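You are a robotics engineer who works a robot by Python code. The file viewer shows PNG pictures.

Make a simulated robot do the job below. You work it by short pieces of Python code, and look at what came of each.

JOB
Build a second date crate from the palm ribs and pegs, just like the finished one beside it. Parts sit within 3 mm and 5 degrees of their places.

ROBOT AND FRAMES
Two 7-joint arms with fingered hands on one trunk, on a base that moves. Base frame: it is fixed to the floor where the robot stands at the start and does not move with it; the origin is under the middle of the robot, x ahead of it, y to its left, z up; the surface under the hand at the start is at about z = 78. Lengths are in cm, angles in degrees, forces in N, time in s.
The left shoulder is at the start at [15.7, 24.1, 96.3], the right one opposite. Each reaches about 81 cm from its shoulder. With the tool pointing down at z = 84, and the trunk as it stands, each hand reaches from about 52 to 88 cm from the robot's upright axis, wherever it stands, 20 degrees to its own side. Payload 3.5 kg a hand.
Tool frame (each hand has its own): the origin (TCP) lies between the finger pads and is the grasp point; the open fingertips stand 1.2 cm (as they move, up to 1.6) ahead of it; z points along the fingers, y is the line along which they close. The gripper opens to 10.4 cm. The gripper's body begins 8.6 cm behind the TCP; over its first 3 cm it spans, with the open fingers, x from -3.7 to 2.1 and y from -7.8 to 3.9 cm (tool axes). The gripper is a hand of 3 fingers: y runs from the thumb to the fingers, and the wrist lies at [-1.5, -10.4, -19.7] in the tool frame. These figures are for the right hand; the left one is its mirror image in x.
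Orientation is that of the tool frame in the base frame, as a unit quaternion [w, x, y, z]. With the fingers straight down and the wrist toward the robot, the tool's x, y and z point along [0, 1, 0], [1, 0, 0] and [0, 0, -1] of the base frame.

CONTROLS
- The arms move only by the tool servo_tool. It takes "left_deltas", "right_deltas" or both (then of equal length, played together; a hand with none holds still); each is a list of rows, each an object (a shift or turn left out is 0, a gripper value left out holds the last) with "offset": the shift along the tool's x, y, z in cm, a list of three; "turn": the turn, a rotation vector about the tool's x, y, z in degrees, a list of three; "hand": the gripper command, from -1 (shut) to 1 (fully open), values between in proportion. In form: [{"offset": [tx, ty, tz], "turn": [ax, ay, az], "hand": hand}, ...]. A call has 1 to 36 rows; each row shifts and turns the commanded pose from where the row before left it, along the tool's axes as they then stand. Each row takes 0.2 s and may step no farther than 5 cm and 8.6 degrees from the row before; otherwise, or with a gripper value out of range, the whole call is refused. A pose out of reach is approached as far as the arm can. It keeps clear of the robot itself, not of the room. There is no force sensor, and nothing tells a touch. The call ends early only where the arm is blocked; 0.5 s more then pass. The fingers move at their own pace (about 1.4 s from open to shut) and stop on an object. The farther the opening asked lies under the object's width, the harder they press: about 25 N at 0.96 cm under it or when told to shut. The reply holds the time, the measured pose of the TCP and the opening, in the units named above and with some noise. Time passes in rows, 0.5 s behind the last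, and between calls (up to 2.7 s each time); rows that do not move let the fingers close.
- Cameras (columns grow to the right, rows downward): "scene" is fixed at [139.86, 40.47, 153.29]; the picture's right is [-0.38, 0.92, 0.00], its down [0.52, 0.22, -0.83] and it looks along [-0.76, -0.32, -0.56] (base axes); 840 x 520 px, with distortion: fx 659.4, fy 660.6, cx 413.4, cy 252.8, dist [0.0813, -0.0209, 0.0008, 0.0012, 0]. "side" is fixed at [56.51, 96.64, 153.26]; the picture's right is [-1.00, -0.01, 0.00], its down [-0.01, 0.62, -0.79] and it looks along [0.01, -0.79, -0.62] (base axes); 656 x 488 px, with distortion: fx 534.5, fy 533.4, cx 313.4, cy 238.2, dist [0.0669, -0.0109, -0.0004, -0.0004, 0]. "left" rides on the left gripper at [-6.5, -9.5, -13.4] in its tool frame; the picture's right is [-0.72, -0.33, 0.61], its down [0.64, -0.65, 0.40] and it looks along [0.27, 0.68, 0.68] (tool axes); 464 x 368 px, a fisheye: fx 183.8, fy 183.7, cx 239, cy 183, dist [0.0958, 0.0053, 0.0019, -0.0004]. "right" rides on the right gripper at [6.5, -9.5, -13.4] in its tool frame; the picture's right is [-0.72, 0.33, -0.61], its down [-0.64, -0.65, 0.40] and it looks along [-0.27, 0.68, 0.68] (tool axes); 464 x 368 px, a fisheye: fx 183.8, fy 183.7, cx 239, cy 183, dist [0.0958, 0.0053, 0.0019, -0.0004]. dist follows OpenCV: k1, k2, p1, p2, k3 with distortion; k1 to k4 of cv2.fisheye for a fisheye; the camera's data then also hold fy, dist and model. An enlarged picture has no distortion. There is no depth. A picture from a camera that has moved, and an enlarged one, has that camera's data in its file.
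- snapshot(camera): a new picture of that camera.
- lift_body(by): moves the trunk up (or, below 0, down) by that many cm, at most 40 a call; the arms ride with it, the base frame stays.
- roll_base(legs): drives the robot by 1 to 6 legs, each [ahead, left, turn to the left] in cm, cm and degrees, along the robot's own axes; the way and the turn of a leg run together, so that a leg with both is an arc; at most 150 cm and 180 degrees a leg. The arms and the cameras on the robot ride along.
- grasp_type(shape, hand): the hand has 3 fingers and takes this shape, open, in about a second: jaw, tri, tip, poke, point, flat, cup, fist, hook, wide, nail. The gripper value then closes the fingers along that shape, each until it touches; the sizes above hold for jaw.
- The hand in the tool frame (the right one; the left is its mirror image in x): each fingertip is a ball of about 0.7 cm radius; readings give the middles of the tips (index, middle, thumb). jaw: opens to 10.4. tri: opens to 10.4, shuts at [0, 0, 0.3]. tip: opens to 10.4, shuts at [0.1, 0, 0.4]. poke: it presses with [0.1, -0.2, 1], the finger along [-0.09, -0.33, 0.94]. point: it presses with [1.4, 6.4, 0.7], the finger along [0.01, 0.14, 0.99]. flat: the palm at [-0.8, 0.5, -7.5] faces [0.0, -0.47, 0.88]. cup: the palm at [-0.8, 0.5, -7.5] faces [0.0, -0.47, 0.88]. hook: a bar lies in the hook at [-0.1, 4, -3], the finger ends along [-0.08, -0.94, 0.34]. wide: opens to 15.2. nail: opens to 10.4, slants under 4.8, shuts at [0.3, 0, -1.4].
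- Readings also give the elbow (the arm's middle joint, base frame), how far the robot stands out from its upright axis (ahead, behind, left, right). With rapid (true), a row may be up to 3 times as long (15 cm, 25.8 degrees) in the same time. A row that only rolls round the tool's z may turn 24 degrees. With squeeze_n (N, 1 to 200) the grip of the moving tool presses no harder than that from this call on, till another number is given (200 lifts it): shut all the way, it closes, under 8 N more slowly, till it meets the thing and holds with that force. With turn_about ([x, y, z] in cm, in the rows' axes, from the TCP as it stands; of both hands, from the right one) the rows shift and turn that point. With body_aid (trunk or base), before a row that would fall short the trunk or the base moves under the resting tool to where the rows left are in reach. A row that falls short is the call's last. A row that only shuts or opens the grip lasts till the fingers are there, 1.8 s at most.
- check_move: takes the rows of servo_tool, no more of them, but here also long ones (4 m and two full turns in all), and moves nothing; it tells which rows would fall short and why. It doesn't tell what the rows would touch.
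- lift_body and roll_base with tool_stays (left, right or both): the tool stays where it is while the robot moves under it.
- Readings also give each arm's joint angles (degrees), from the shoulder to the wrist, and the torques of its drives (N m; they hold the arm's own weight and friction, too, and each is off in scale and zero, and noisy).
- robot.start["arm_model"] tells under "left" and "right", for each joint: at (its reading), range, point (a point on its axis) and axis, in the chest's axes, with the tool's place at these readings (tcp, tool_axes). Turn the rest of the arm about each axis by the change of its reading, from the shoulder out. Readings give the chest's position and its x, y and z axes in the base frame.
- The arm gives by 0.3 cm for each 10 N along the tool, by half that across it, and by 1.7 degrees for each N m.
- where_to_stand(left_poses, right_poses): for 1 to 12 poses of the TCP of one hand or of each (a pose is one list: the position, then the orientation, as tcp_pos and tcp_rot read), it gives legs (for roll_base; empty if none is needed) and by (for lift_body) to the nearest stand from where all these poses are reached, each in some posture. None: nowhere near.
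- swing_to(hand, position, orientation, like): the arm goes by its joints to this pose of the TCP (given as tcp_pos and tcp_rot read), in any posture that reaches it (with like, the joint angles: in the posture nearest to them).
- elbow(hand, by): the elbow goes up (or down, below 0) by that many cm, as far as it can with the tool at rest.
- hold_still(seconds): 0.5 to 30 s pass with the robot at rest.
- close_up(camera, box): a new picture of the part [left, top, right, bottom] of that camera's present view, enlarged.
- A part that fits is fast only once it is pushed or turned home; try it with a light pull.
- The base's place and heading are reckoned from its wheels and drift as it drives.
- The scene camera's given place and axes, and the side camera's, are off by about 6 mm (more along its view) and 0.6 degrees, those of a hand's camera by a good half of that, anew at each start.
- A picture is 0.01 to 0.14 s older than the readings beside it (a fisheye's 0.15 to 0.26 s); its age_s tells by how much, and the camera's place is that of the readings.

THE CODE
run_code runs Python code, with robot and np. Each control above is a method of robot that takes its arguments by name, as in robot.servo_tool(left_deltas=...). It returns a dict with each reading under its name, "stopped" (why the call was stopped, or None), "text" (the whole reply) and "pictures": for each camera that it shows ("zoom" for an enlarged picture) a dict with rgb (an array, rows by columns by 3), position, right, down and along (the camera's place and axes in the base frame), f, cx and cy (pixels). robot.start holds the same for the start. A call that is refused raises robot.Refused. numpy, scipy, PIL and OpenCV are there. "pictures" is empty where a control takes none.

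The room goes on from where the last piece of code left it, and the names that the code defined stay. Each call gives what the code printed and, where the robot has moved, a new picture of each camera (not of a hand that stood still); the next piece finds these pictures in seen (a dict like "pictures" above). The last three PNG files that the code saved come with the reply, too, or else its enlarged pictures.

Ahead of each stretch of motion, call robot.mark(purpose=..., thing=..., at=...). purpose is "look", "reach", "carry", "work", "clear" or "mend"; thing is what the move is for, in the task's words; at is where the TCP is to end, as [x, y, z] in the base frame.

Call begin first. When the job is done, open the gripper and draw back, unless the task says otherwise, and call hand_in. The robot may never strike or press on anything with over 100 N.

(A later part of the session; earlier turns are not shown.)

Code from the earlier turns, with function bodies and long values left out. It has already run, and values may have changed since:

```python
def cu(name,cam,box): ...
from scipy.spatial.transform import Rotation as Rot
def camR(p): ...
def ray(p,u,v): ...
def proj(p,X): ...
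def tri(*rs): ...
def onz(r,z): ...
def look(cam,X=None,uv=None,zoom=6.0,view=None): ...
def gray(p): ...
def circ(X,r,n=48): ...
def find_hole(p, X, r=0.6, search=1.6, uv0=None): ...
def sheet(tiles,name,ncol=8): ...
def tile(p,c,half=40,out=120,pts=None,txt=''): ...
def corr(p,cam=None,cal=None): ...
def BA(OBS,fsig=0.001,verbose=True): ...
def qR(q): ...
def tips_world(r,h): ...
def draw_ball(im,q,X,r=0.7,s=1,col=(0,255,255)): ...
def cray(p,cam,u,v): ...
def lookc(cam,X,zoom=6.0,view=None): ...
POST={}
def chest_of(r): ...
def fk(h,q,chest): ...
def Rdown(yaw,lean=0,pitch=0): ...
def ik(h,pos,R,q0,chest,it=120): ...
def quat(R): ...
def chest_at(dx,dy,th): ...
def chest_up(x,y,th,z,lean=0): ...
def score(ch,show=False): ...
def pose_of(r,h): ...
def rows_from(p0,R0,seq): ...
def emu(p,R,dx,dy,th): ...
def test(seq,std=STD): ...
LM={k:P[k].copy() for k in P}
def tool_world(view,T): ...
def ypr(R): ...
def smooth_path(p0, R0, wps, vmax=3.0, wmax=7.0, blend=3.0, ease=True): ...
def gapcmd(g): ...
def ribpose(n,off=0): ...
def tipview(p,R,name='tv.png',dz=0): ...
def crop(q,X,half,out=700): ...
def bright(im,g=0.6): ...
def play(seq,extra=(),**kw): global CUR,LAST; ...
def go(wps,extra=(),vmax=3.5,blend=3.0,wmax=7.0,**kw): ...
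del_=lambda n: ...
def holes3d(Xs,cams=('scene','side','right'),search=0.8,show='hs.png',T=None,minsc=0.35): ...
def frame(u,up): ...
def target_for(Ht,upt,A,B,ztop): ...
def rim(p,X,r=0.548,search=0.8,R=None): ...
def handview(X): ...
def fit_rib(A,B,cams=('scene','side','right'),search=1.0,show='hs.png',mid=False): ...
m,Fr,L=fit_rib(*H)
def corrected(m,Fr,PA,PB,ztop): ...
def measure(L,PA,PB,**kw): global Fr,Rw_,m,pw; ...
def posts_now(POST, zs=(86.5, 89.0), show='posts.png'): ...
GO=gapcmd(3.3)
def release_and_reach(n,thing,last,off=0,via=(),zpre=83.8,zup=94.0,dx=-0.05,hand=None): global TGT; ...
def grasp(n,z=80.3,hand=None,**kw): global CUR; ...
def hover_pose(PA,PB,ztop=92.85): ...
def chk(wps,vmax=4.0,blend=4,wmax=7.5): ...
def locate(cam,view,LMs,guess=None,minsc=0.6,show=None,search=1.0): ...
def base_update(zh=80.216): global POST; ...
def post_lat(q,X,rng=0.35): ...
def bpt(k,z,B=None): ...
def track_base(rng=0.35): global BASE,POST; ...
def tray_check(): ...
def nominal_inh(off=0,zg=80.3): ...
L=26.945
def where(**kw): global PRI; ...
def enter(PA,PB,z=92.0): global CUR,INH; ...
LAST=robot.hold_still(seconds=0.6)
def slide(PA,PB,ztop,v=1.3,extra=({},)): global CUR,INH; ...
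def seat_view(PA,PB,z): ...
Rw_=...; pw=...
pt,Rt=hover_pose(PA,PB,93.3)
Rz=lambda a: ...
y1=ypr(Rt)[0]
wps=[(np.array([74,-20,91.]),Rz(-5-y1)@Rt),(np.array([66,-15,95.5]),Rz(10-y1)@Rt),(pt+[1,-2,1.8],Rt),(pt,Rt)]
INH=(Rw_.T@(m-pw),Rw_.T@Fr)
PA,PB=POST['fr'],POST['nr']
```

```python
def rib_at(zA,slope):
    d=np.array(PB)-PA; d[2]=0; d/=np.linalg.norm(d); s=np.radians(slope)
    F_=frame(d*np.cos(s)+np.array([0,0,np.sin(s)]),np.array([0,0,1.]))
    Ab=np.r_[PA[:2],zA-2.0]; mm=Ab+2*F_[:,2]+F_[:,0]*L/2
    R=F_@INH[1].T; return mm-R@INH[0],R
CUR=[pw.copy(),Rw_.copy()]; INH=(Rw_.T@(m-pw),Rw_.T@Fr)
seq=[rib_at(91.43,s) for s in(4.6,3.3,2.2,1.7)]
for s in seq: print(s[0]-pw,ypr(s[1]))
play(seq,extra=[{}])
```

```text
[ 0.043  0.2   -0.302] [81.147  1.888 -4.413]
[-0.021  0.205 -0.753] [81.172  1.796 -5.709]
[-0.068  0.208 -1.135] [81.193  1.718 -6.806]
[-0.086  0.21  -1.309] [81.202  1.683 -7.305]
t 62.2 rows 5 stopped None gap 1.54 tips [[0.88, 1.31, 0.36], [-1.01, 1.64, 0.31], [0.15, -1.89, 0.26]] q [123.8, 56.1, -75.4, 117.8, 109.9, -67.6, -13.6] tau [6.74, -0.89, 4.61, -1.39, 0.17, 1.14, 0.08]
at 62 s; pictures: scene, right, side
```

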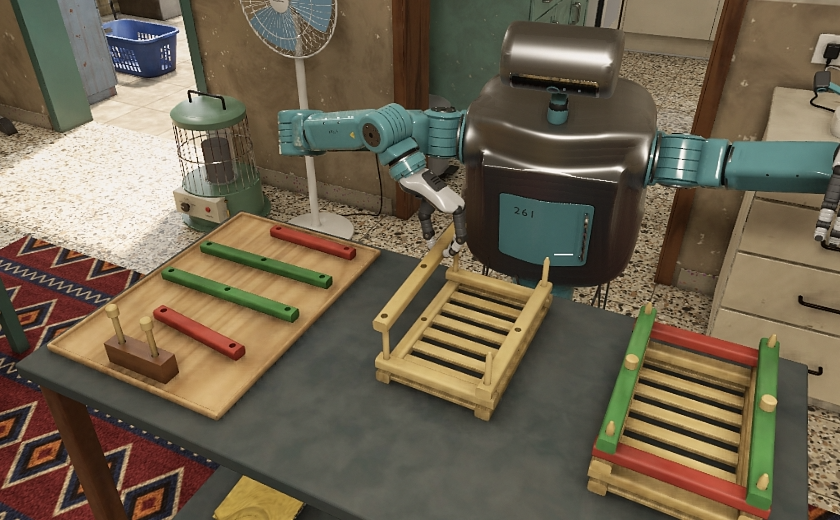

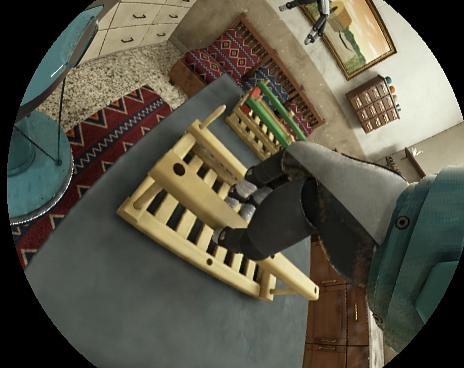

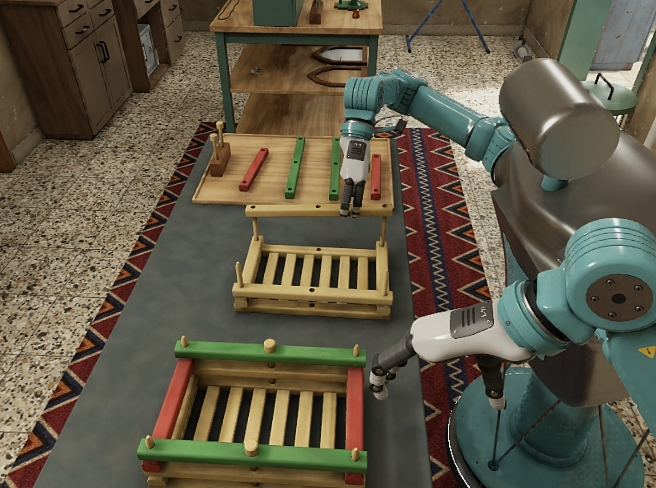

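```python
track_base(); PA,PB=POST['fr'],POST['nr']; LM['hole_r']=bpt('hole_r',80.216)
measure(L,PA,PB,mid=True,search=1.3)
seat_view(PA,PB,91.5)
```

```text
base [57.48  15.159 -4.248] moved [-0.039  0.001 -0.136] [('nr', 'scene', np.float64(4.2), np.float64(0.3)), ('nr', 'side', np.float64(2.0), np.float64(0.0)), ('nl', 'scene', np.float64(7.9), np.float64(-0.0)), ('nl', 'side', np.float64(2.5), np.float64(-0.0)), ('fl', 'scene', np.float64(6.1), np.float64(0.0)), ('fl', 'side', np.float64(5.8), np.float64(-0.0))]
right 1 holes; cam shift/rot [ 0.401  0.142  0.305 -0.008 -0.103  0.033] sd [0.091 0.057 0.133] rms px 0.02
world [50.515  7.355 91.481] [81.416  1.87  -7.01 ] | cmd [50.449  7.362 91.48 ] [81.202  1.683 -7.305] | reading [50.45  7.46 91.43] [81.493  1.9   -6.927]
views [(-1, 'scene'), (-1, 'side'), (-1, 'right'), (0, 'scene'), (0, 'side'), (1, 'side'), (1, 'right')] rms 0.2 handcam off [-0.084 -0.091  0.07 ] bias [ 0.07 -0.05 -0.08  0.05  0.    0.02  0.52]
 A [70.392  5.622 90.694] B [43.58   7.68  92.408] slope 3.65 roll -0.24 sd [0.002 0.002 0.002 0.21  0.017 0.013]
err A [ 0.105 -0.078  0.544] err B [ 0.164 -0.015  2.258] in hand [-6.467  0.254  0.697] [0.094 1.623 0.591]
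at 62 s; pictures: hs.png, pa.png
```

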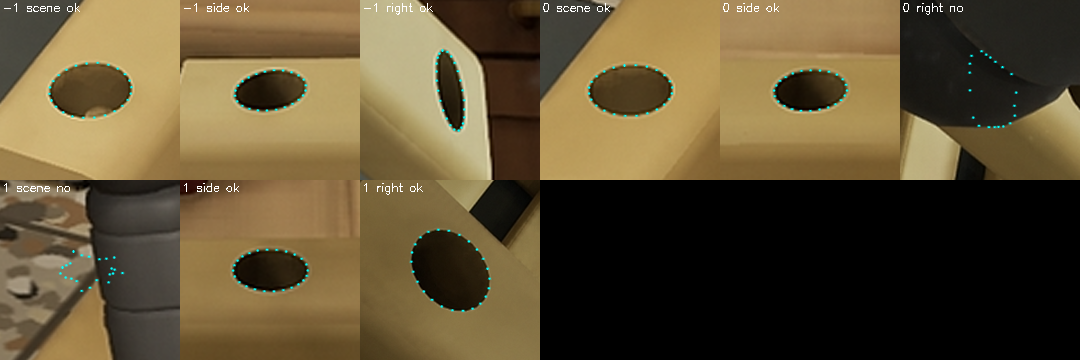

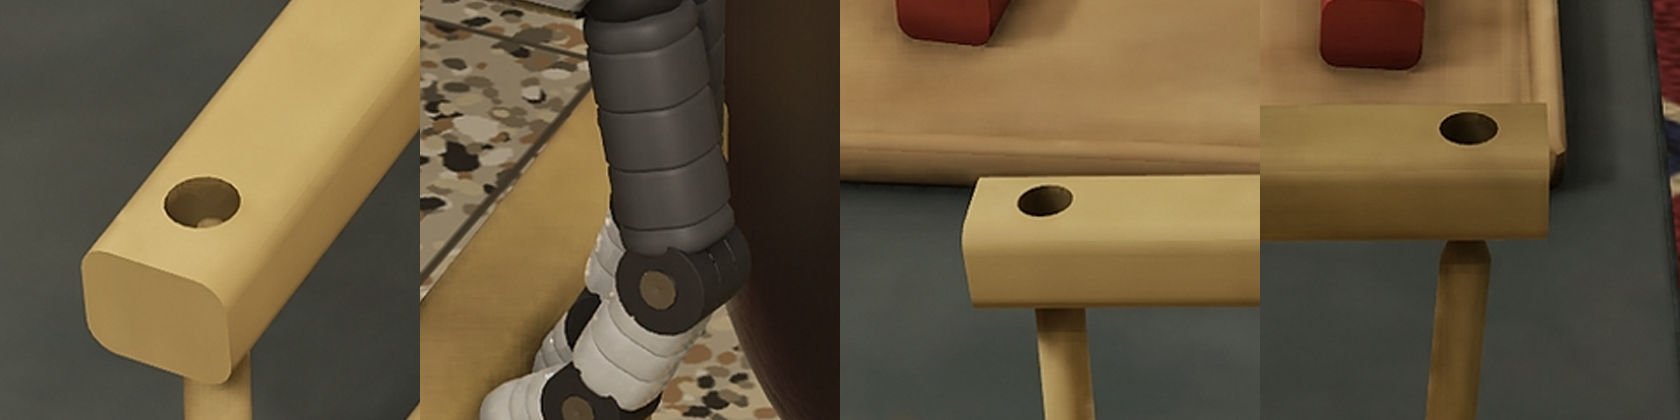

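```python
CUR=[pw.copy(),Rw_.copy()]; INH=(Rw_.T@(m-pw),Rw_.T@Fr)
seq=[rib_at(z,s) for z,s in[(90.7,2.8),(90.7,1.7),(90.65,0.5),(90.2,-0.2),(89.3,-0.4),(88.1,-0.5),(86.9,-0.5),(85.7,-0.4),(84.8,-0.2),(84.3,0)]]
t=robot.check_move(right_deltas=rows_from(*CUR,seq))['text']; print(t[:200])
if t.startswith('every'): play(seq,extra=[{}])
```

```text
every row is in reach
right fingertips at the last pose, as now bent (base frame): [[49.7, 8.9, 83.2], [51.5, 8.9, 83.7], [50.0, 5.6, 83.3]]
t 64.5 rows 11 stopped None gap 1.5 tips [[0.88, 1.31, 0.36], [-1.08, 1.62, 0.42], [0.15, -1.89, 0.26]] q [114.6, 60.0, -79.5, 126.5, 95.8, -58.3, -12.6] tau [6.3, 0.15, 4.53, -0.69, 0.16, 1.08, 0.05]
at 65 s; pictures: scene, right, side
```

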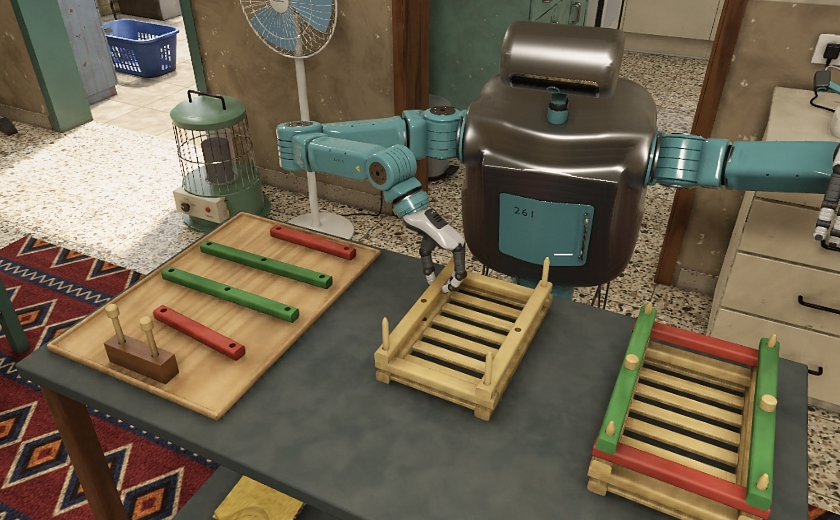

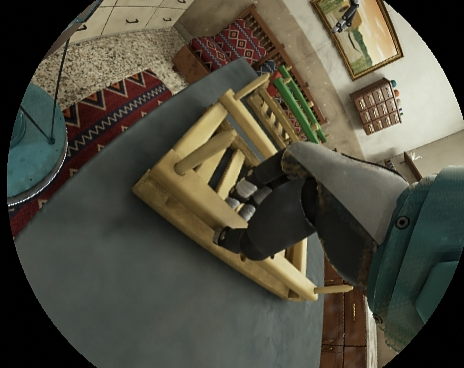

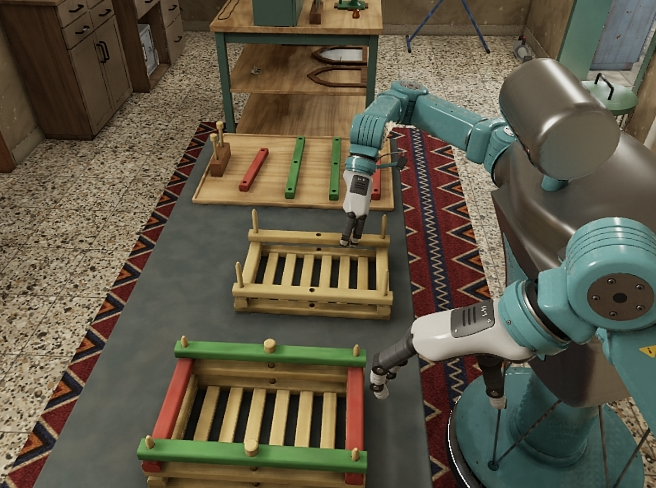

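```python
track_base(); PA,PB=POST['fr'],POST['nr']; LM.pop('hole_r',None)
seat_view(PA,PB,84.2)
H=holes3d([bpt('hole_r',84.2),bpt('hole_l',84.2)],cams=('scene','side'),show=None); print(bpt('hole_r',84.2),bpt('hole_l',84.2))
```

```text
base [57.478 15.154 -4.282] moved [-0.002 -0.005 -0.034] [('nr', 'side', np.float64(1.8), np.float64(-0.0)), ('nl', 'scene', np.float64(8.1), np.float64(-0.0)), ('nl', 'side', np.float64(2.0), np.float64(0.0)), ('fr', 'scene', np.float64(7.1), np.float64(0.01)), ('fr', 'side', np.float64(5.4), np.float64(0.0)), ('fl', 'scene', np.float64(6.6), np.float64(-0.01)), ('fl', 'side', np.float64(5.9), np.float64(-0.0))]
hole [56.9    6.636 84.262] [0.004, 0.004] ['scene', 'side']
hole [58.065 23.577 84.225] [0.003, 0.003] ['scene', 'side']
[56.845  6.693 84.2  ] [58.111 23.616 84.2  ]
at 65 s; pictures: pa.png
```

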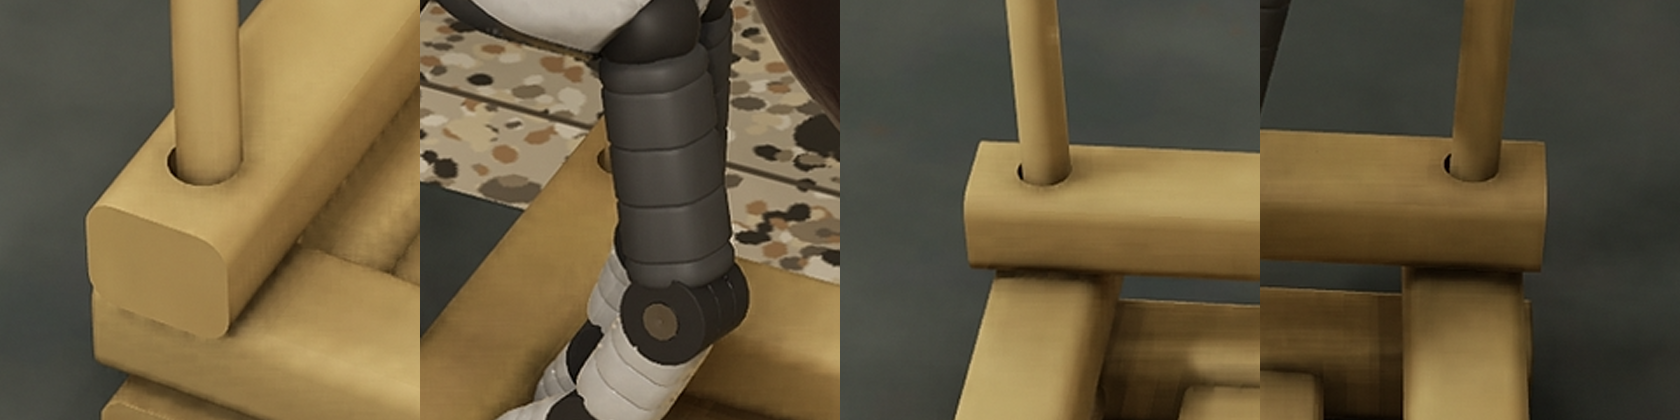

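```python
print(LAST['chest position'],LAST['trunk travel left (down, up)'])
tray_check()
c,y=ribpose('red1'); TGT=(c+[-0.03,0,0],y); print(TGT)
wps=[(np.r_[CUR[0][:2],94],CUR[1]),(np.array([52,-10,94.]),Rdown(35)),(np.r_[TGT[0][:2]+[2.5,0],87.5],Rdown(y)),(np.r_[TGT[0][:2],83.3],Rdown(y))]
ok=chk(wps+[(np.r_[TGT[0][:2],80.25],Rdown(y))],blend=2.5)
for off in(0,-2):
  for z in(80.3,83.3,87): print(off,z,ik('right',np.r_[ribpose('red1',off)[0][:2],z],Rdown(y),[110,115,-80,135,80,-60,20],chest_of(LAST))[:3])
```

```text
[12.1, 18.08, 97.36] [-6.6, 68.8]
(array([ 41.925, -24.408,  80.799]), np.float64(-5.004790460361761))
every row is in reach
0 80.3 (array([ 97.769, 123.194, -72.597, 140.867,  78.467, -55.299,  35.497]), np.float64(2.4628053502904534e-14), np.float64(3.133049424870535))
0 83.3 (array([100.753, 122.385, -66.907, 139.584,  84.869, -61.697,  33.118]), np.float64(3.181639139245422e-14), np.float64(4.415838493433029))
0 87 (array([101.01 , 120.807, -58.172, 136.994,  91.671, -68.244,  31.526]), np.float64(7.368840808733561e-15), np.float64(7.005545137183276))
-2 80.3 (array([ 99.26 , 124.681, -74.427, 137.635,  81.157, -54.331,  29.625]), np.float64(1.6097000114518274e-14), np.float64(6.3645661463853))
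-2 83.3 (array([102.488, 123.79 , -69.055, 136.406,  86.738, -61.139,  27.643]), np.float64(2.285725530927684e-14), np.float64(7.593907828688629))
-2 87 (array([103.022, 122.088, -60.764, 133.915,  92.768, -67.992,  26.43 ]), np.float64(3.0494683386918704e-15), np.float64(10.085085333132042))
at 65 s; pictures: scene, side, 749_zoom.png, 750_zoom.png, 751_zoom.png
```

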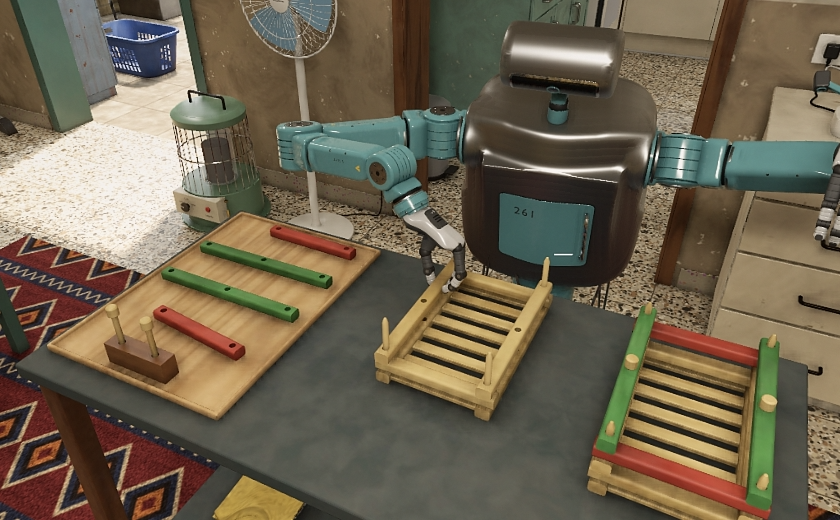

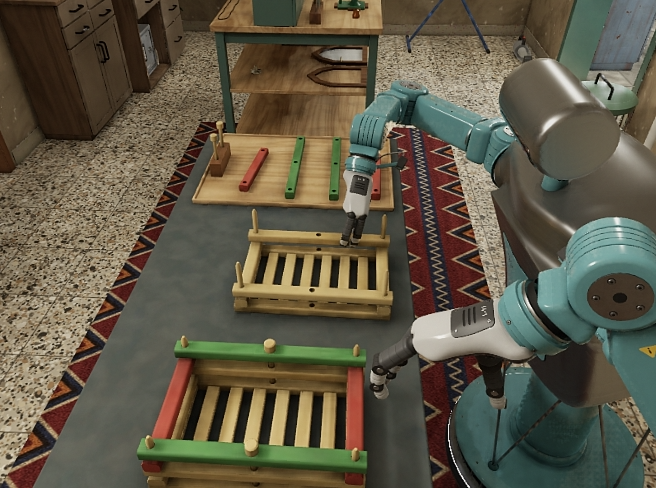

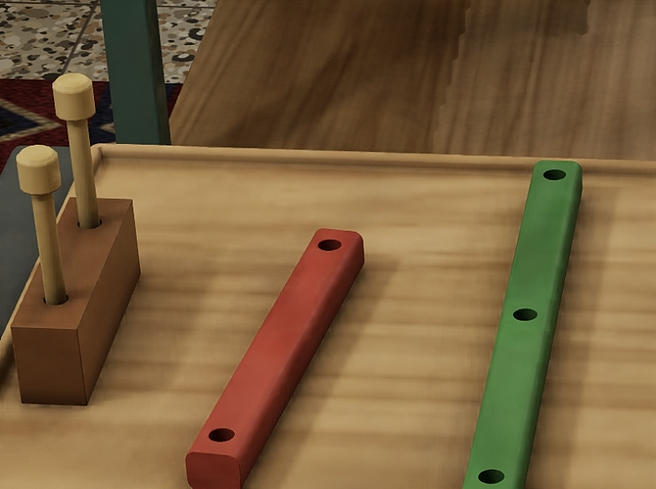

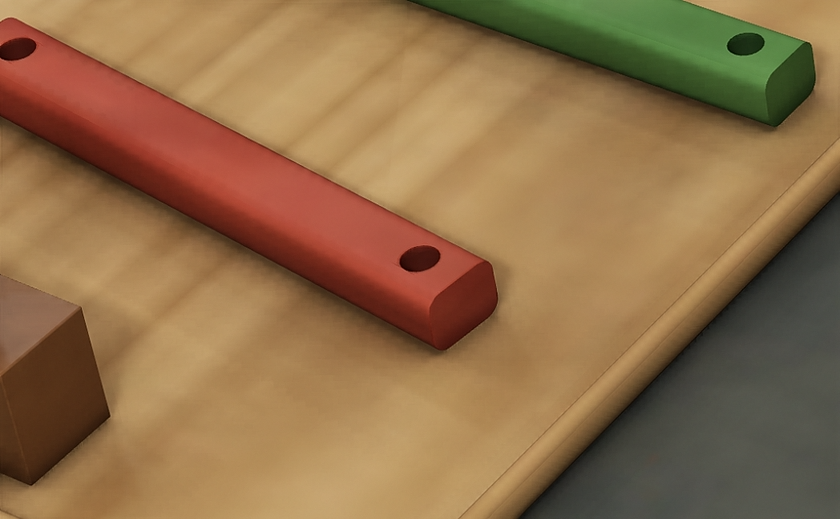

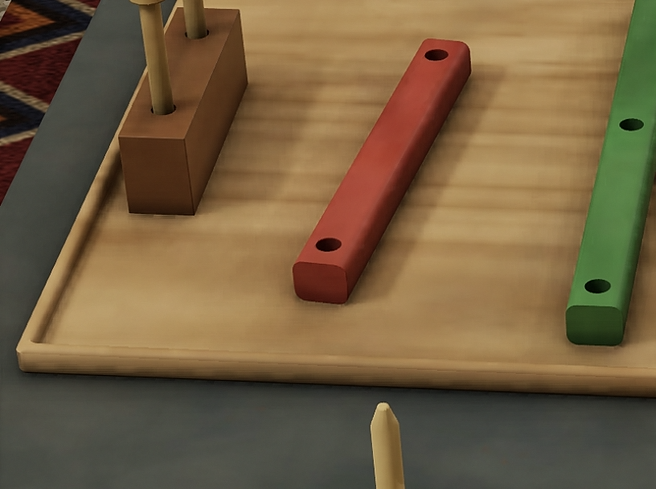

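```python
robot.mark(purpose='clear',thing='second long plain palm rib',at=[50.4,7.3,94])
play([],extra=[{'hand':GO}])
robot.mark(purpose='reach',thing='red palm rib',at=[41.9,-24.4,80.3])
go(wps,vmax=4,blend=2.5,wmax=7.5,extra=[{}])
pw,Rw_=where(); track_base()
H=holes3d([bpt('hole_r',84.2),bpt('hole_l',84.2)],cams=('scene','side'),show='hs.png'); print(bpt('hole_r',84.2),bpt('hole_l',84.2))
```

```text
t 65.9 rows 1 stopped None gap 3.28 tips [[0.72, 2.38, 0.44], [-1.07, 2.39, 0.37], [0.01, -2.48, 0.22]] q [114.6, 60.0, -79.5, 126.6, 95.7, -58.2, -12.4] tau [6.4, -0.43, 4.37, -0.73, 0.17, 0.96, 0.09]
t 69.9 rows 19 stopped None gap 3.36 tips [[0.61, 2.26, 0.38], [-1.07, 2.39, 0.37], [0.01, -2.48, 0.22]] q [129.0, 119.1, -83.3, 140.0, 82.2, -77.5, 31.2] tau [-0.15, -3.78, 3.77, -0.74, -0.11, 0.9, 0.14]
right 6 holes; cam shift/rot [ 0.261 -0.277  0.307 -0.08   0.028  0.04 ] sd [0.009 0.018 0.016] rms px 0.16
world [ 41.895 -24.311  83.547] [-5.085  0.124  0.035] | cmd [ 41.925 -24.408  83.3  ] [-5.005  0.    -0.   ] | reading [ 41.77 -24.25  83.17] [-4.944  0.162 -0.007]
base [57.478 15.16  -4.265] moved [0.    0.006 0.017] [('nr', 'scene', np.float64(2.4), np.float64(0.0)), ('nr', 'side', np.float64(3.7), np.float64(-0.0)), ('nl', 'scene', np.float64(8.1), np.float64(-0.01)), ('nl', 'side', np.float64(1.2), np.float64(0.0)), ('fr', 'scene', np.float64(6.9), np.float64(0.0)), ('fr', 'side', np.float64(5.3), np.float64(0.0)), ('fl', 'scene', np.float64(7.2), np.float64(-0.0)), ('fl', 'side', np.float64(6.1), np.float64(-0.01))]
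hole [56.895  6.637 84.203] [0.005, 0.005] ['scene', 'side']
hole [58.066 23.577 84.225] [0.003, 0.003] ['scene', 'side']
[56.847  6.699 84.2  ] [58.109 23.622 84.2  ]
at 70 s; pictures: scene, right, side, hs.png
```

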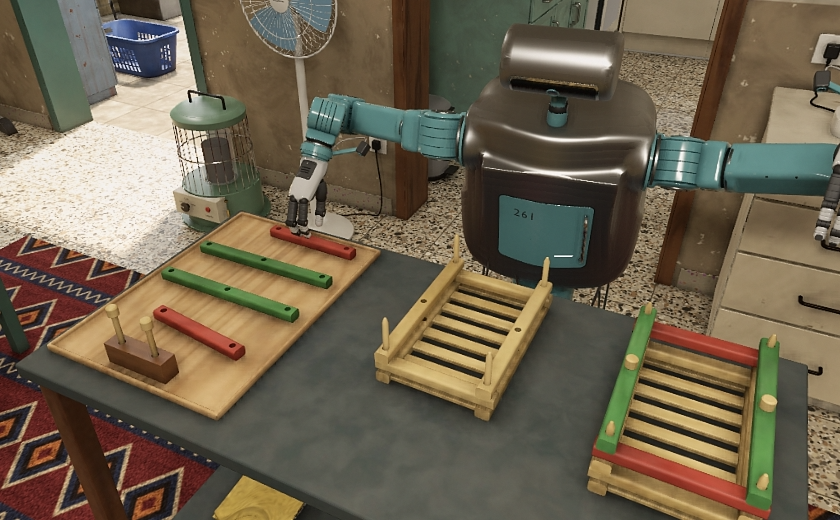

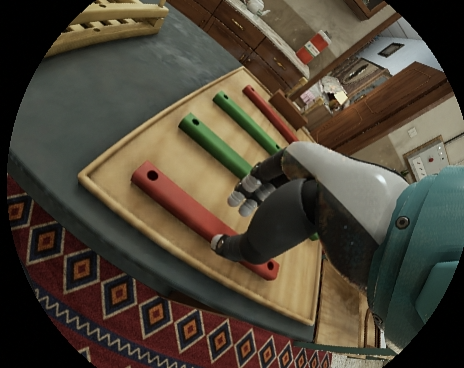

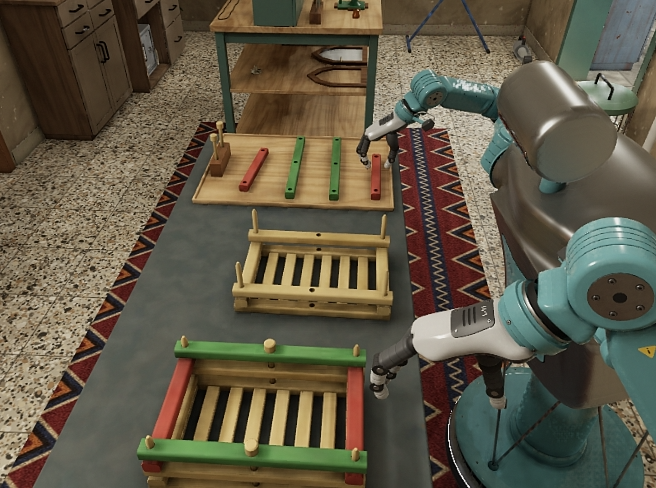

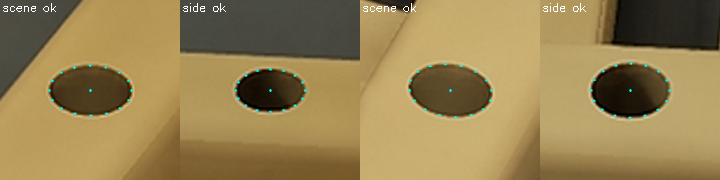

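```python
LM['hole_r'],LM['hole_l']=H
ok=grasp('red1',z=80.3,squeeze_n=12)
INH=nominal_inh(0,80.3); PA,PB=POST['fr'],POST['fl']; L=16.97
pt,Rt=hover_pose(PA,PB,93.1); print(pt,ypr(Rt))
wps=[(CUR[0]+[0.5,0,5],CUR[1]),(np.array([54,-16,94]),Rt),(pt+[-0.5,-1.5,1.3],Rt),(pt,Rt)]
if ok and chk(wps):
    robot.mark(purpose='carry',thing='red palm rib',at=[round(pt[0],1),round(pt[1],1),85.7])
    go(wps,vmax=4,blend=3.5,extra=[{}])
```

```text
t 72.4 rows 6 stopped None gap 1.98 tips [[0.62, 1.71, 0.41], [-1.1, 1.76, 0.39], [0.05, -1.81, 0.29]] q [126.3, 121.6, -89.4, 141.5, 76.0, -70.9, 31.4] tau [-0.25, -2.23, 3.85, 0.07, -0.2, 0.97, 0.09]
[70.947 14.154 92.58 ] [-3.578 -0.205 -0.444]
every row is in reach
t 76.2 rows 18 stopped None gap 1.85 tips [[0.63, 1.63, 0.46], [-1.14, 1.6, 0.4], [0.05, -1.81, 0.29]] q [127.7, 16.5, -84.1, 71.6, 67.0, -87.4, 62.0] tau [10.06, 0.7, 4.21, -0.48, -0.47, 0.7, 0.16]
at 76 s; pictures: scene, right, side
```

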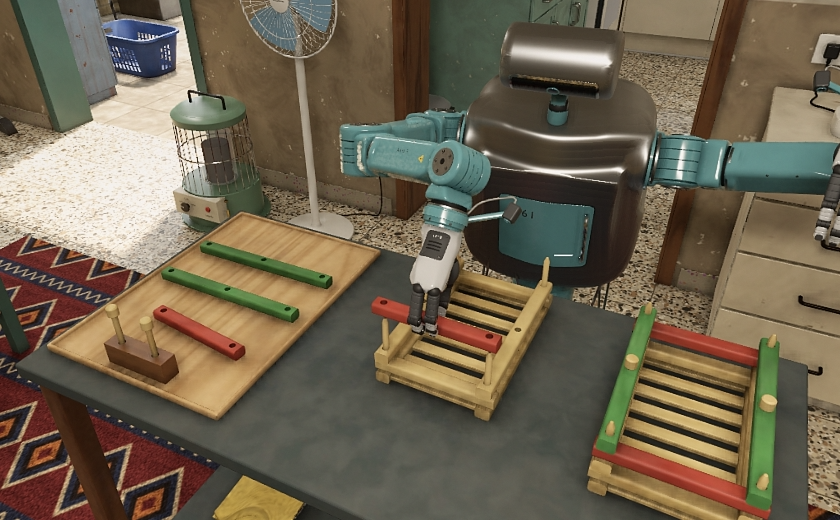

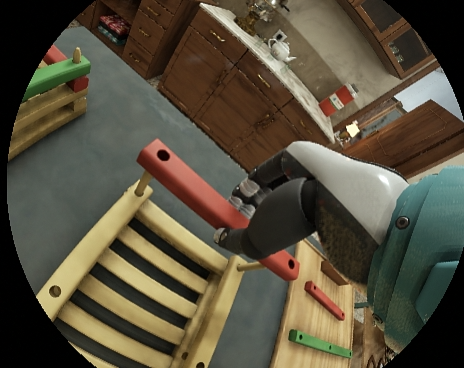

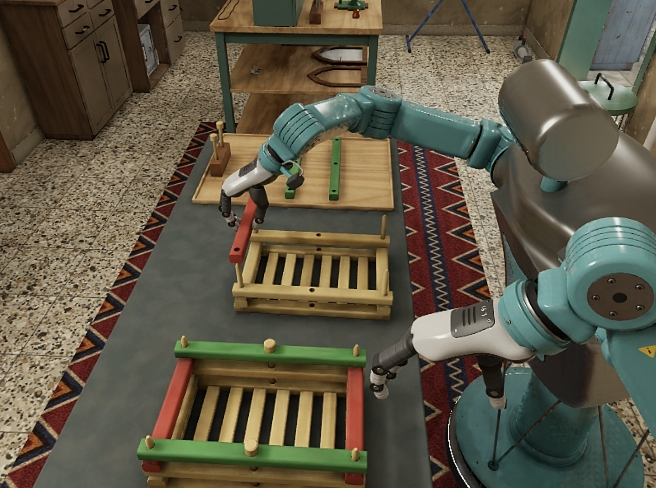

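```python
measure(L,PA,PB,search=1.2)
```

```text
right 5 holes; cam shift/rot [-0.077 -0.61   0.269 -0.081 -0.03   0.093] sd [0.032 0.03  0.047] rms px 0.15
world [70.692 13.796 92.492] [-3.684 -0.502 -0.476] | cmd [70.947 14.154 92.58 ] [-3.578 -0.205 -0.444] | reading [70.76 14.07 92.13] [-3.565 -0.584 -0.549]
views [(-1, 'scene'), (-1, 'right'), (1, 'scene'), (1, 'side'), (1, 'right')] rms 0.19 handcam off [ 0.096  0.123 -0.141] bias [0.14 0.1  0.15 0.07 0.17]
 A [70.059  5.468 93.014] B [71.467 22.38  93.065] slope 0.17 roll 0.16 sd [0.003 0.002 0.002 0.02  0.224 0.008]
err A [-0.223 -0.228  2.864] err B [-0.077 -0.24   2.915] in hand [ 0.128  0.067 -0.548] [0.213 0.463 0.39 ]
at 76 s; pictures: hs.png
```

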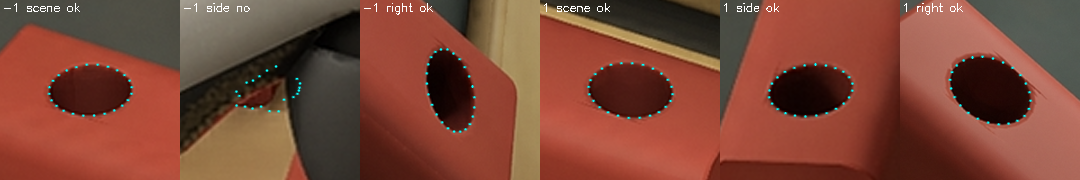

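```python
slide(PA,PB,86.25)
```

```text
t 78.5 rows 10 stopped None gap 1.85 tips [[0.63, 1.63, 0.46], [-1.14, 1.6, 0.4], [0.05, -1.81, 0.29]] q [121.7, 18.5, -87.5, 77.1, 62.5, -82.5, 67.2] tau [10.14, 0.19, 4.6, 0.04, -0.46, 0.58, 0.14]
at 79 s; pictures: scene, right, side
```

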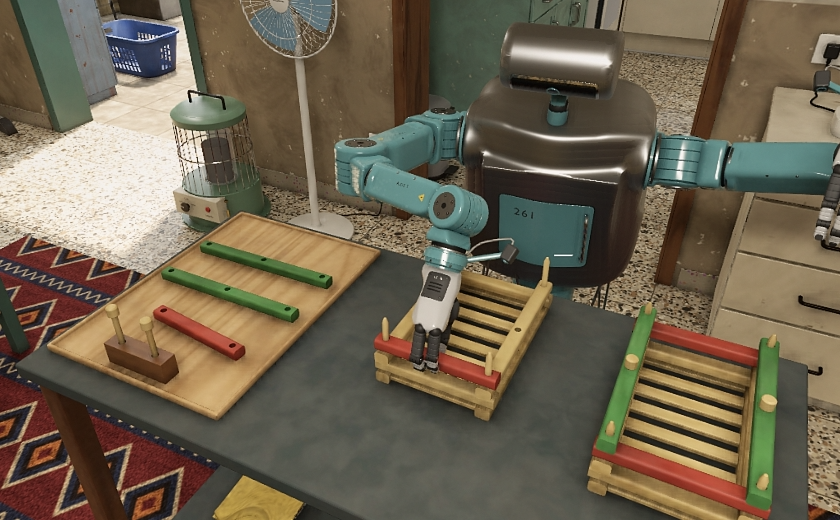

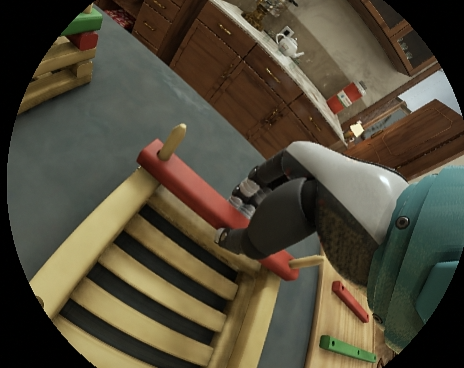

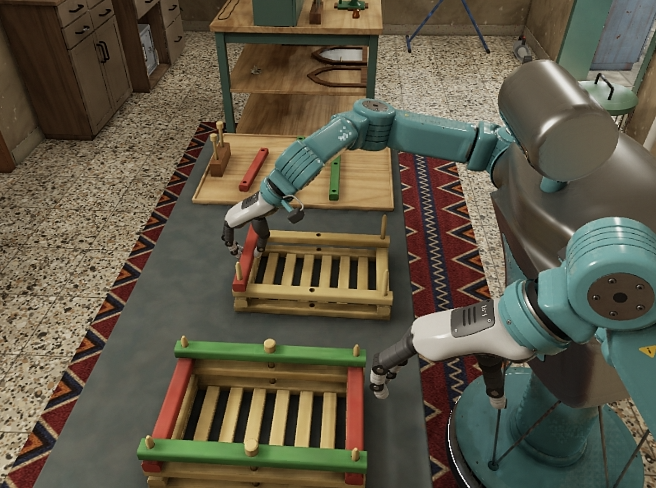

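```python
track_base(); PA,PB=POST['fr'],POST['fl']; seat_view(PA,PB,86.2)
```

```text
base [57.48  15.158 -4.272] moved [ 0.002 -0.002 -0.007] [('nr', 'side', np.float64(2.2), np.float64(0.0)), ('nl', 'scene', np.float64(8.1), np.float64(-0.0)), ('nl', 'side', np.float64(3.1), np.float64(0.0)), ('fr', 'scene', np.float64(7.0), np.float64(0.01)), ('fl', 'scene', np.float64(7.2), np.float64(-0.01)), ('fl', 'side', np.float64(6.2), np.float64(-0.01))]
at 79 s; pictures: pa.png
```

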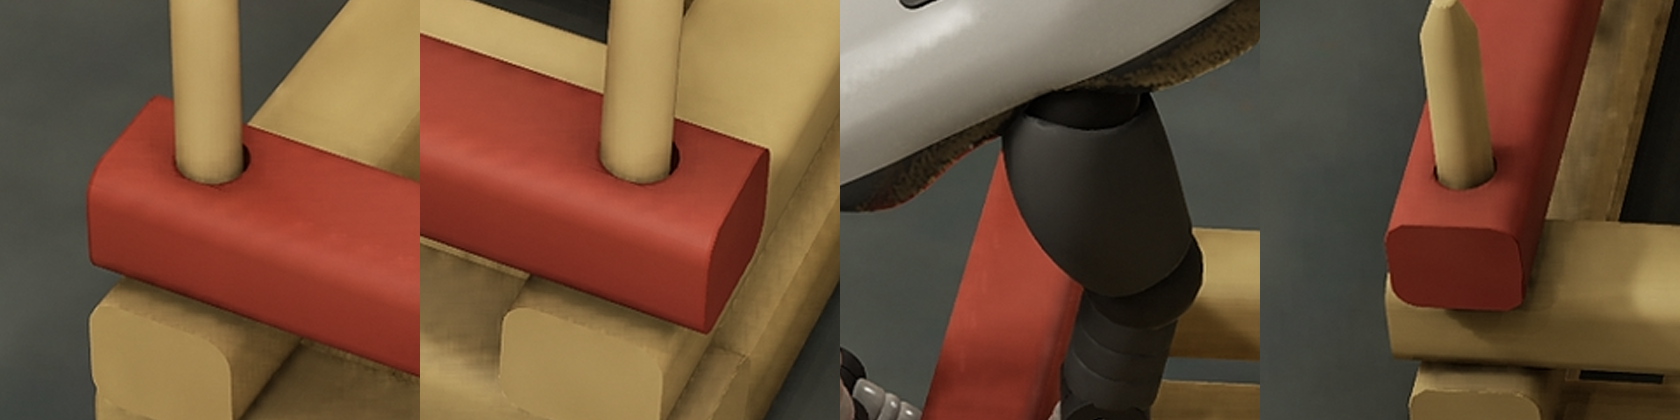

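```python
release_and_reach('red2','second red palm rib','red palm rib',via=[(np.array([71,0,94.5]),Rdown(-5))],zup=94.5,dx=-0.03,zpre=83.5)
pw,Rw_=where()
```

```text
t 80.0 rows 1 stopped None gap 3.2 tips [[0.62, 2.35, 0.36], [-1.06, 2.27, 0.35], [0.0, -2.41, 0.25]] q [121.7, 18.5, -87.5, 77.1, 62.5, -82.5, 67.2] tau [10.17, -0.13, 4.44, -0.41, -0.37, 0.46, 0.09]
t 83.8 rows 18 stopped None gap 3.23 tips [[0.62, 2.35, 0.36], [-1.06, 2.27, 0.35], [0.0, -2.41, 0.25]] q [114.0, 58.3, -79.0, 61.5, 73.0, -65.8, 20.0] tau [8.26, -1.01, 4.06, 0.92, -0.02, 0.9, 0.08]
right 4 holes; cam shift/rot [-0.07  -0.381  0.39  -0.093 -0.062  0.04 ] sd [0.02  0.024 0.013] rms px 0.33
world [ 74.199 -27.786  83.381] [-10.809   0.367  -0.212] | cmd [ 74.182 -28.053  83.5  ] [-10.918   0.     -0.   ] | reading [ 74.23 -27.75  82.92] [-10.712   0.308  -0.192]
at 84 s; pictures: scene, right, side, 816_zoom.png, 817_zoom.png, 818_zoom.png
```

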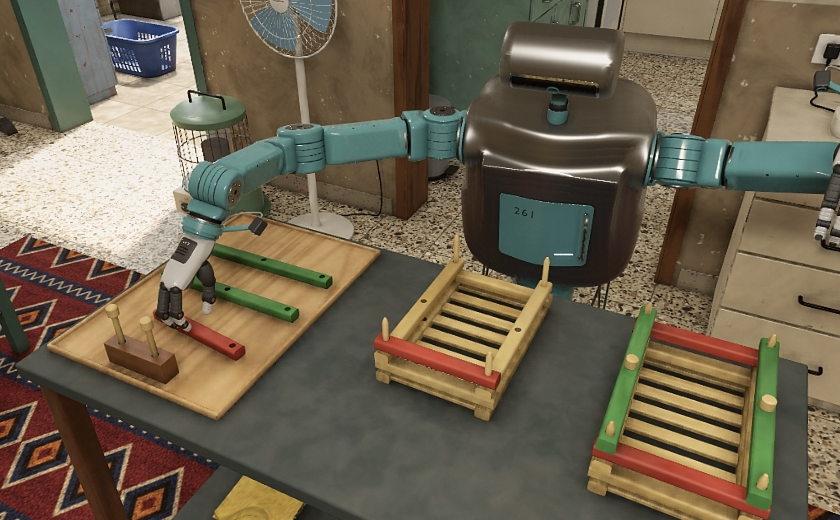

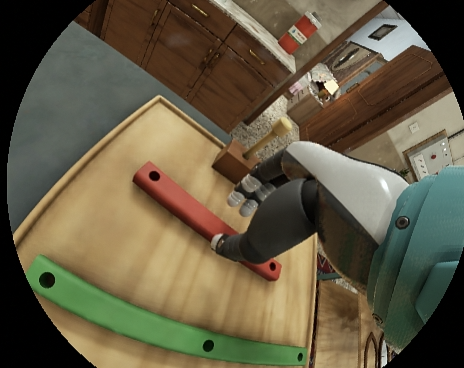

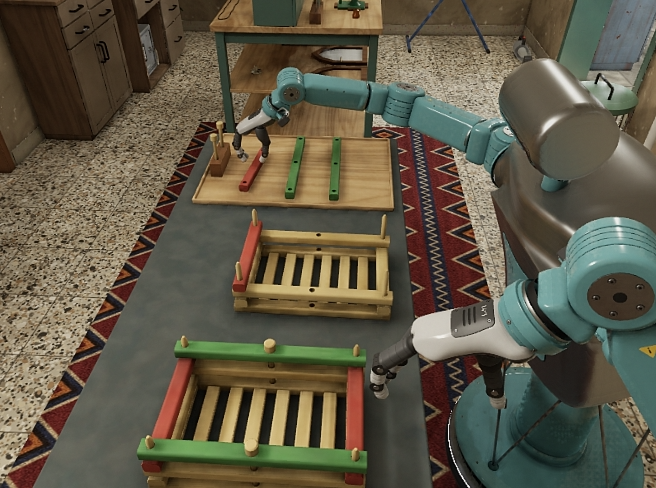

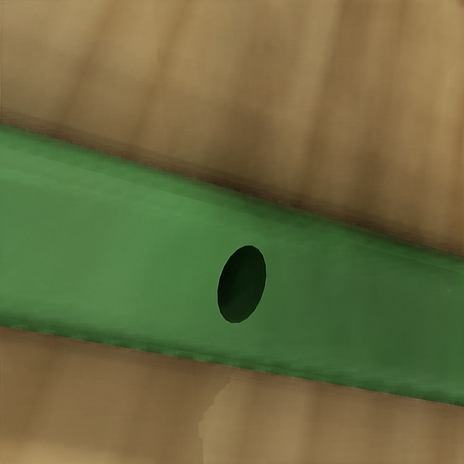

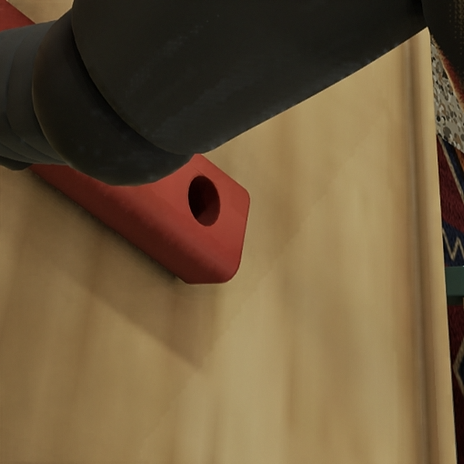

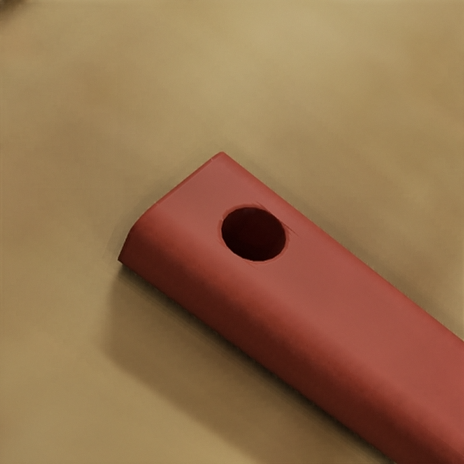

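```python
ok=grasp('red2',z=80.3)
INH=nominal_inh(0,80.3); PA,PB=POST['nr'],POST['nl']; L=16.97
pt,Rt=hover_pose(PA,PB,92.8); pt=pt+[-0.15,0,0]; print(pt,ypr(Rt))
wps=[(CUR[0]+[-0.5,0,6],CUR[1]),(np.array([63,-14,94]),Rt),(pt+[2.0,-2,1.4],Rt),(pt,Rt)]
if ok and chk(wps):
    robot.mark(purpose='carry',thing='second red palm rib',at=[round(pt[0],1),round(pt[1],1),85.7])
    go(wps,vmax=4,blend=3.5,extra=[{}])
```

```text
t 86.2 rows 6 stopped None gap 2.08 tips [[0.64, 1.61, 0.42], [-1.03, 1.63, 0.27], [0.0, -1.77, 0.34]] q [113.0, 59.2, -83.4, 62.8, 73.8, -61.5, 21.6] tau [8.12, -0.07, 4.24, 1.02, -0.03, 0.91, 0.13]
[43.93  16.158 92.28 ] [-3.585 -0.206 -0.444]
every row is in reach
t 90.6 rows 19 stopped None gap 1.89 tips [[0.64, 1.61, 0.42], [-1.03, 1.63, 0.27], [0.0, -1.77, 0.34]] q [146.5, 20.1, -85.3, 126.0, 91.3, -100.0, 112.5] tau [6.2, 0.7, 3.6, -3.72, -0.45, -0.24, 0.06]
at 91 s; pictures: scene, right, side
```

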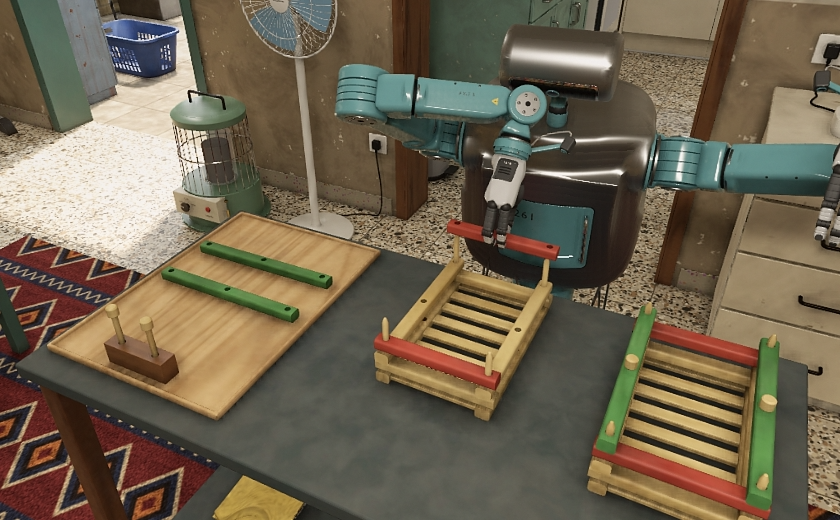

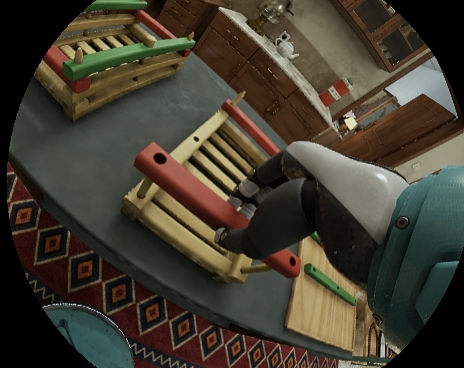

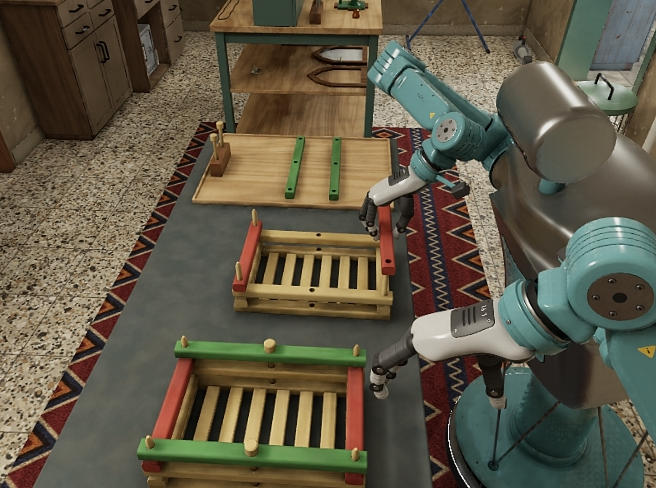

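```python
measure(L,PA,PB,search=1.2)
```

```text
right 4 holes; cam shift/rot [ 0.115 -0.348  0.357 -0.015 -0.097  0.017] sd [0.039 0.023 0.036] rms px 0.1
world [44.099 16.256 92.121] [-3.814 -0.422 -0.09 ] | cmd [43.93  16.158 92.28 ] [-3.585 -0.206 -0.444] | reading [44.12 16.27 91.82] [-3.727 -0.569 -0.063]
views [(-1, 'scene'), (-1, 'right'), (1, 'scene'), (1, 'side'), (1, 'right')] rms 0.18 handcam off [ 0.038 -0.027 -0.163] bias [0.09 0.07 0.17 0.09 0.19]
 A [43.687  7.81  92.75 ] B [44.573 24.753 92.396] slope -1.20 roll 0.05 sd [0.003 0.002 0.003 0.018 0.237 0.01 ]
err A [0.273 0.11  2.6  ] err B [-0.105  0.131  2.246] in hand [ 0.024  0.03  -0.453] [-0.293 -0.95  -1.51 ]
at 91 s; pictures: hs.png
```

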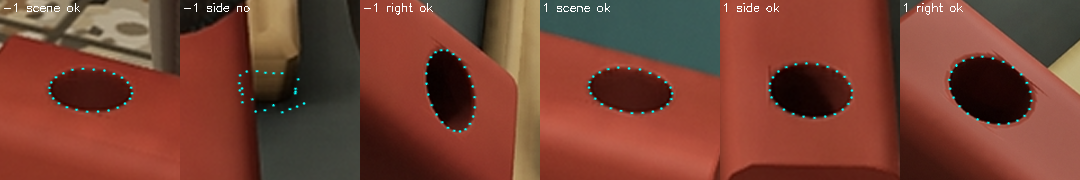

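```python
slide(PA,PB,86.25)
```

```text
t 92.9 rows 10 stopped None gap 1.89 tips [[0.64, 1.61, 0.42], [-1.03, 1.63, 0.27], [0.0, -1.77, 0.34]] q [140.1, 19.1, -91.6, 132.9, 81.9, -97.6, 122.0] tau [6.26, 0.41, 3.64, -2.46, -0.49, -0.31, 0.15]
at 93 s; pictures: scene, right, side
```

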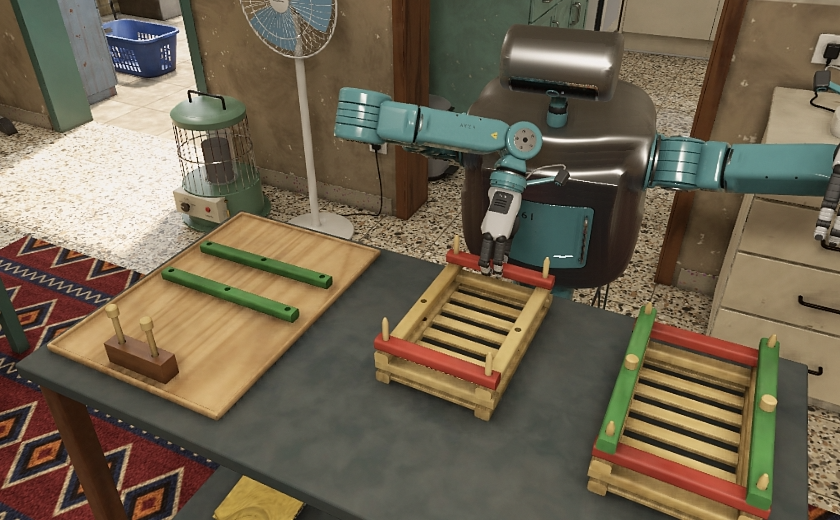

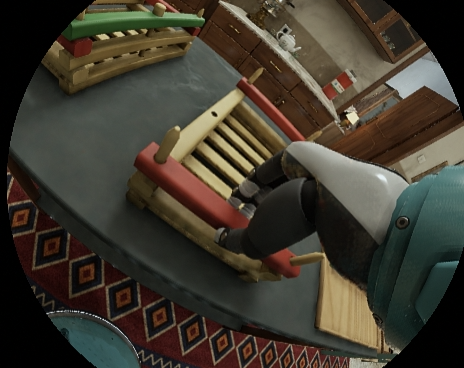

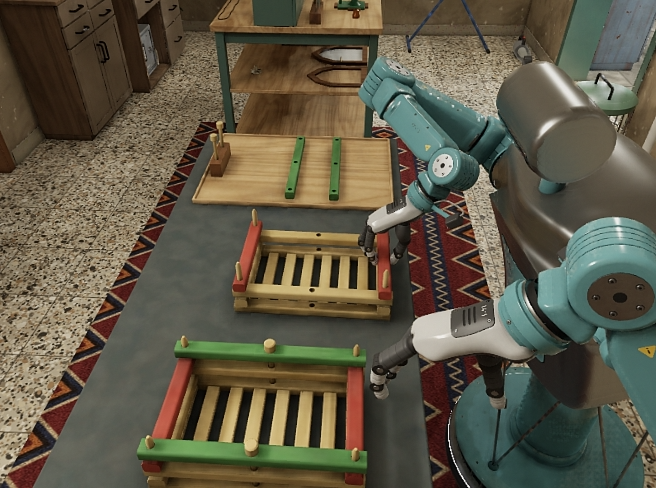

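```python
track_base(); PA,PB=POST['nr'],POST['nl']; seat_view(PA,PB,86.2); tray_check()
```

```text
base [57.484 15.16  -4.268] moved [0.003 0.002 0.004] [('nr', 'scene', np.float64(3.0), np.float64(-0.0)), ('nl', 'scene', np.float64(7.7), np.float64(-0.01)), ('nl', 'side', np.float64(4.6), np.float64(-0.0)), ('fr', 'scene', np.float64(6.8), np.float64(0.0)), ('fr', 'side', np.float64(5.0), np.float64(0.01)), ('fl', 'scene', np.float64(7.0), np.float64(0.0)), ('fl', 'side', np.float64(6.3), np.float64(-0.01))]
at 93 s; pictures: pa.png
```

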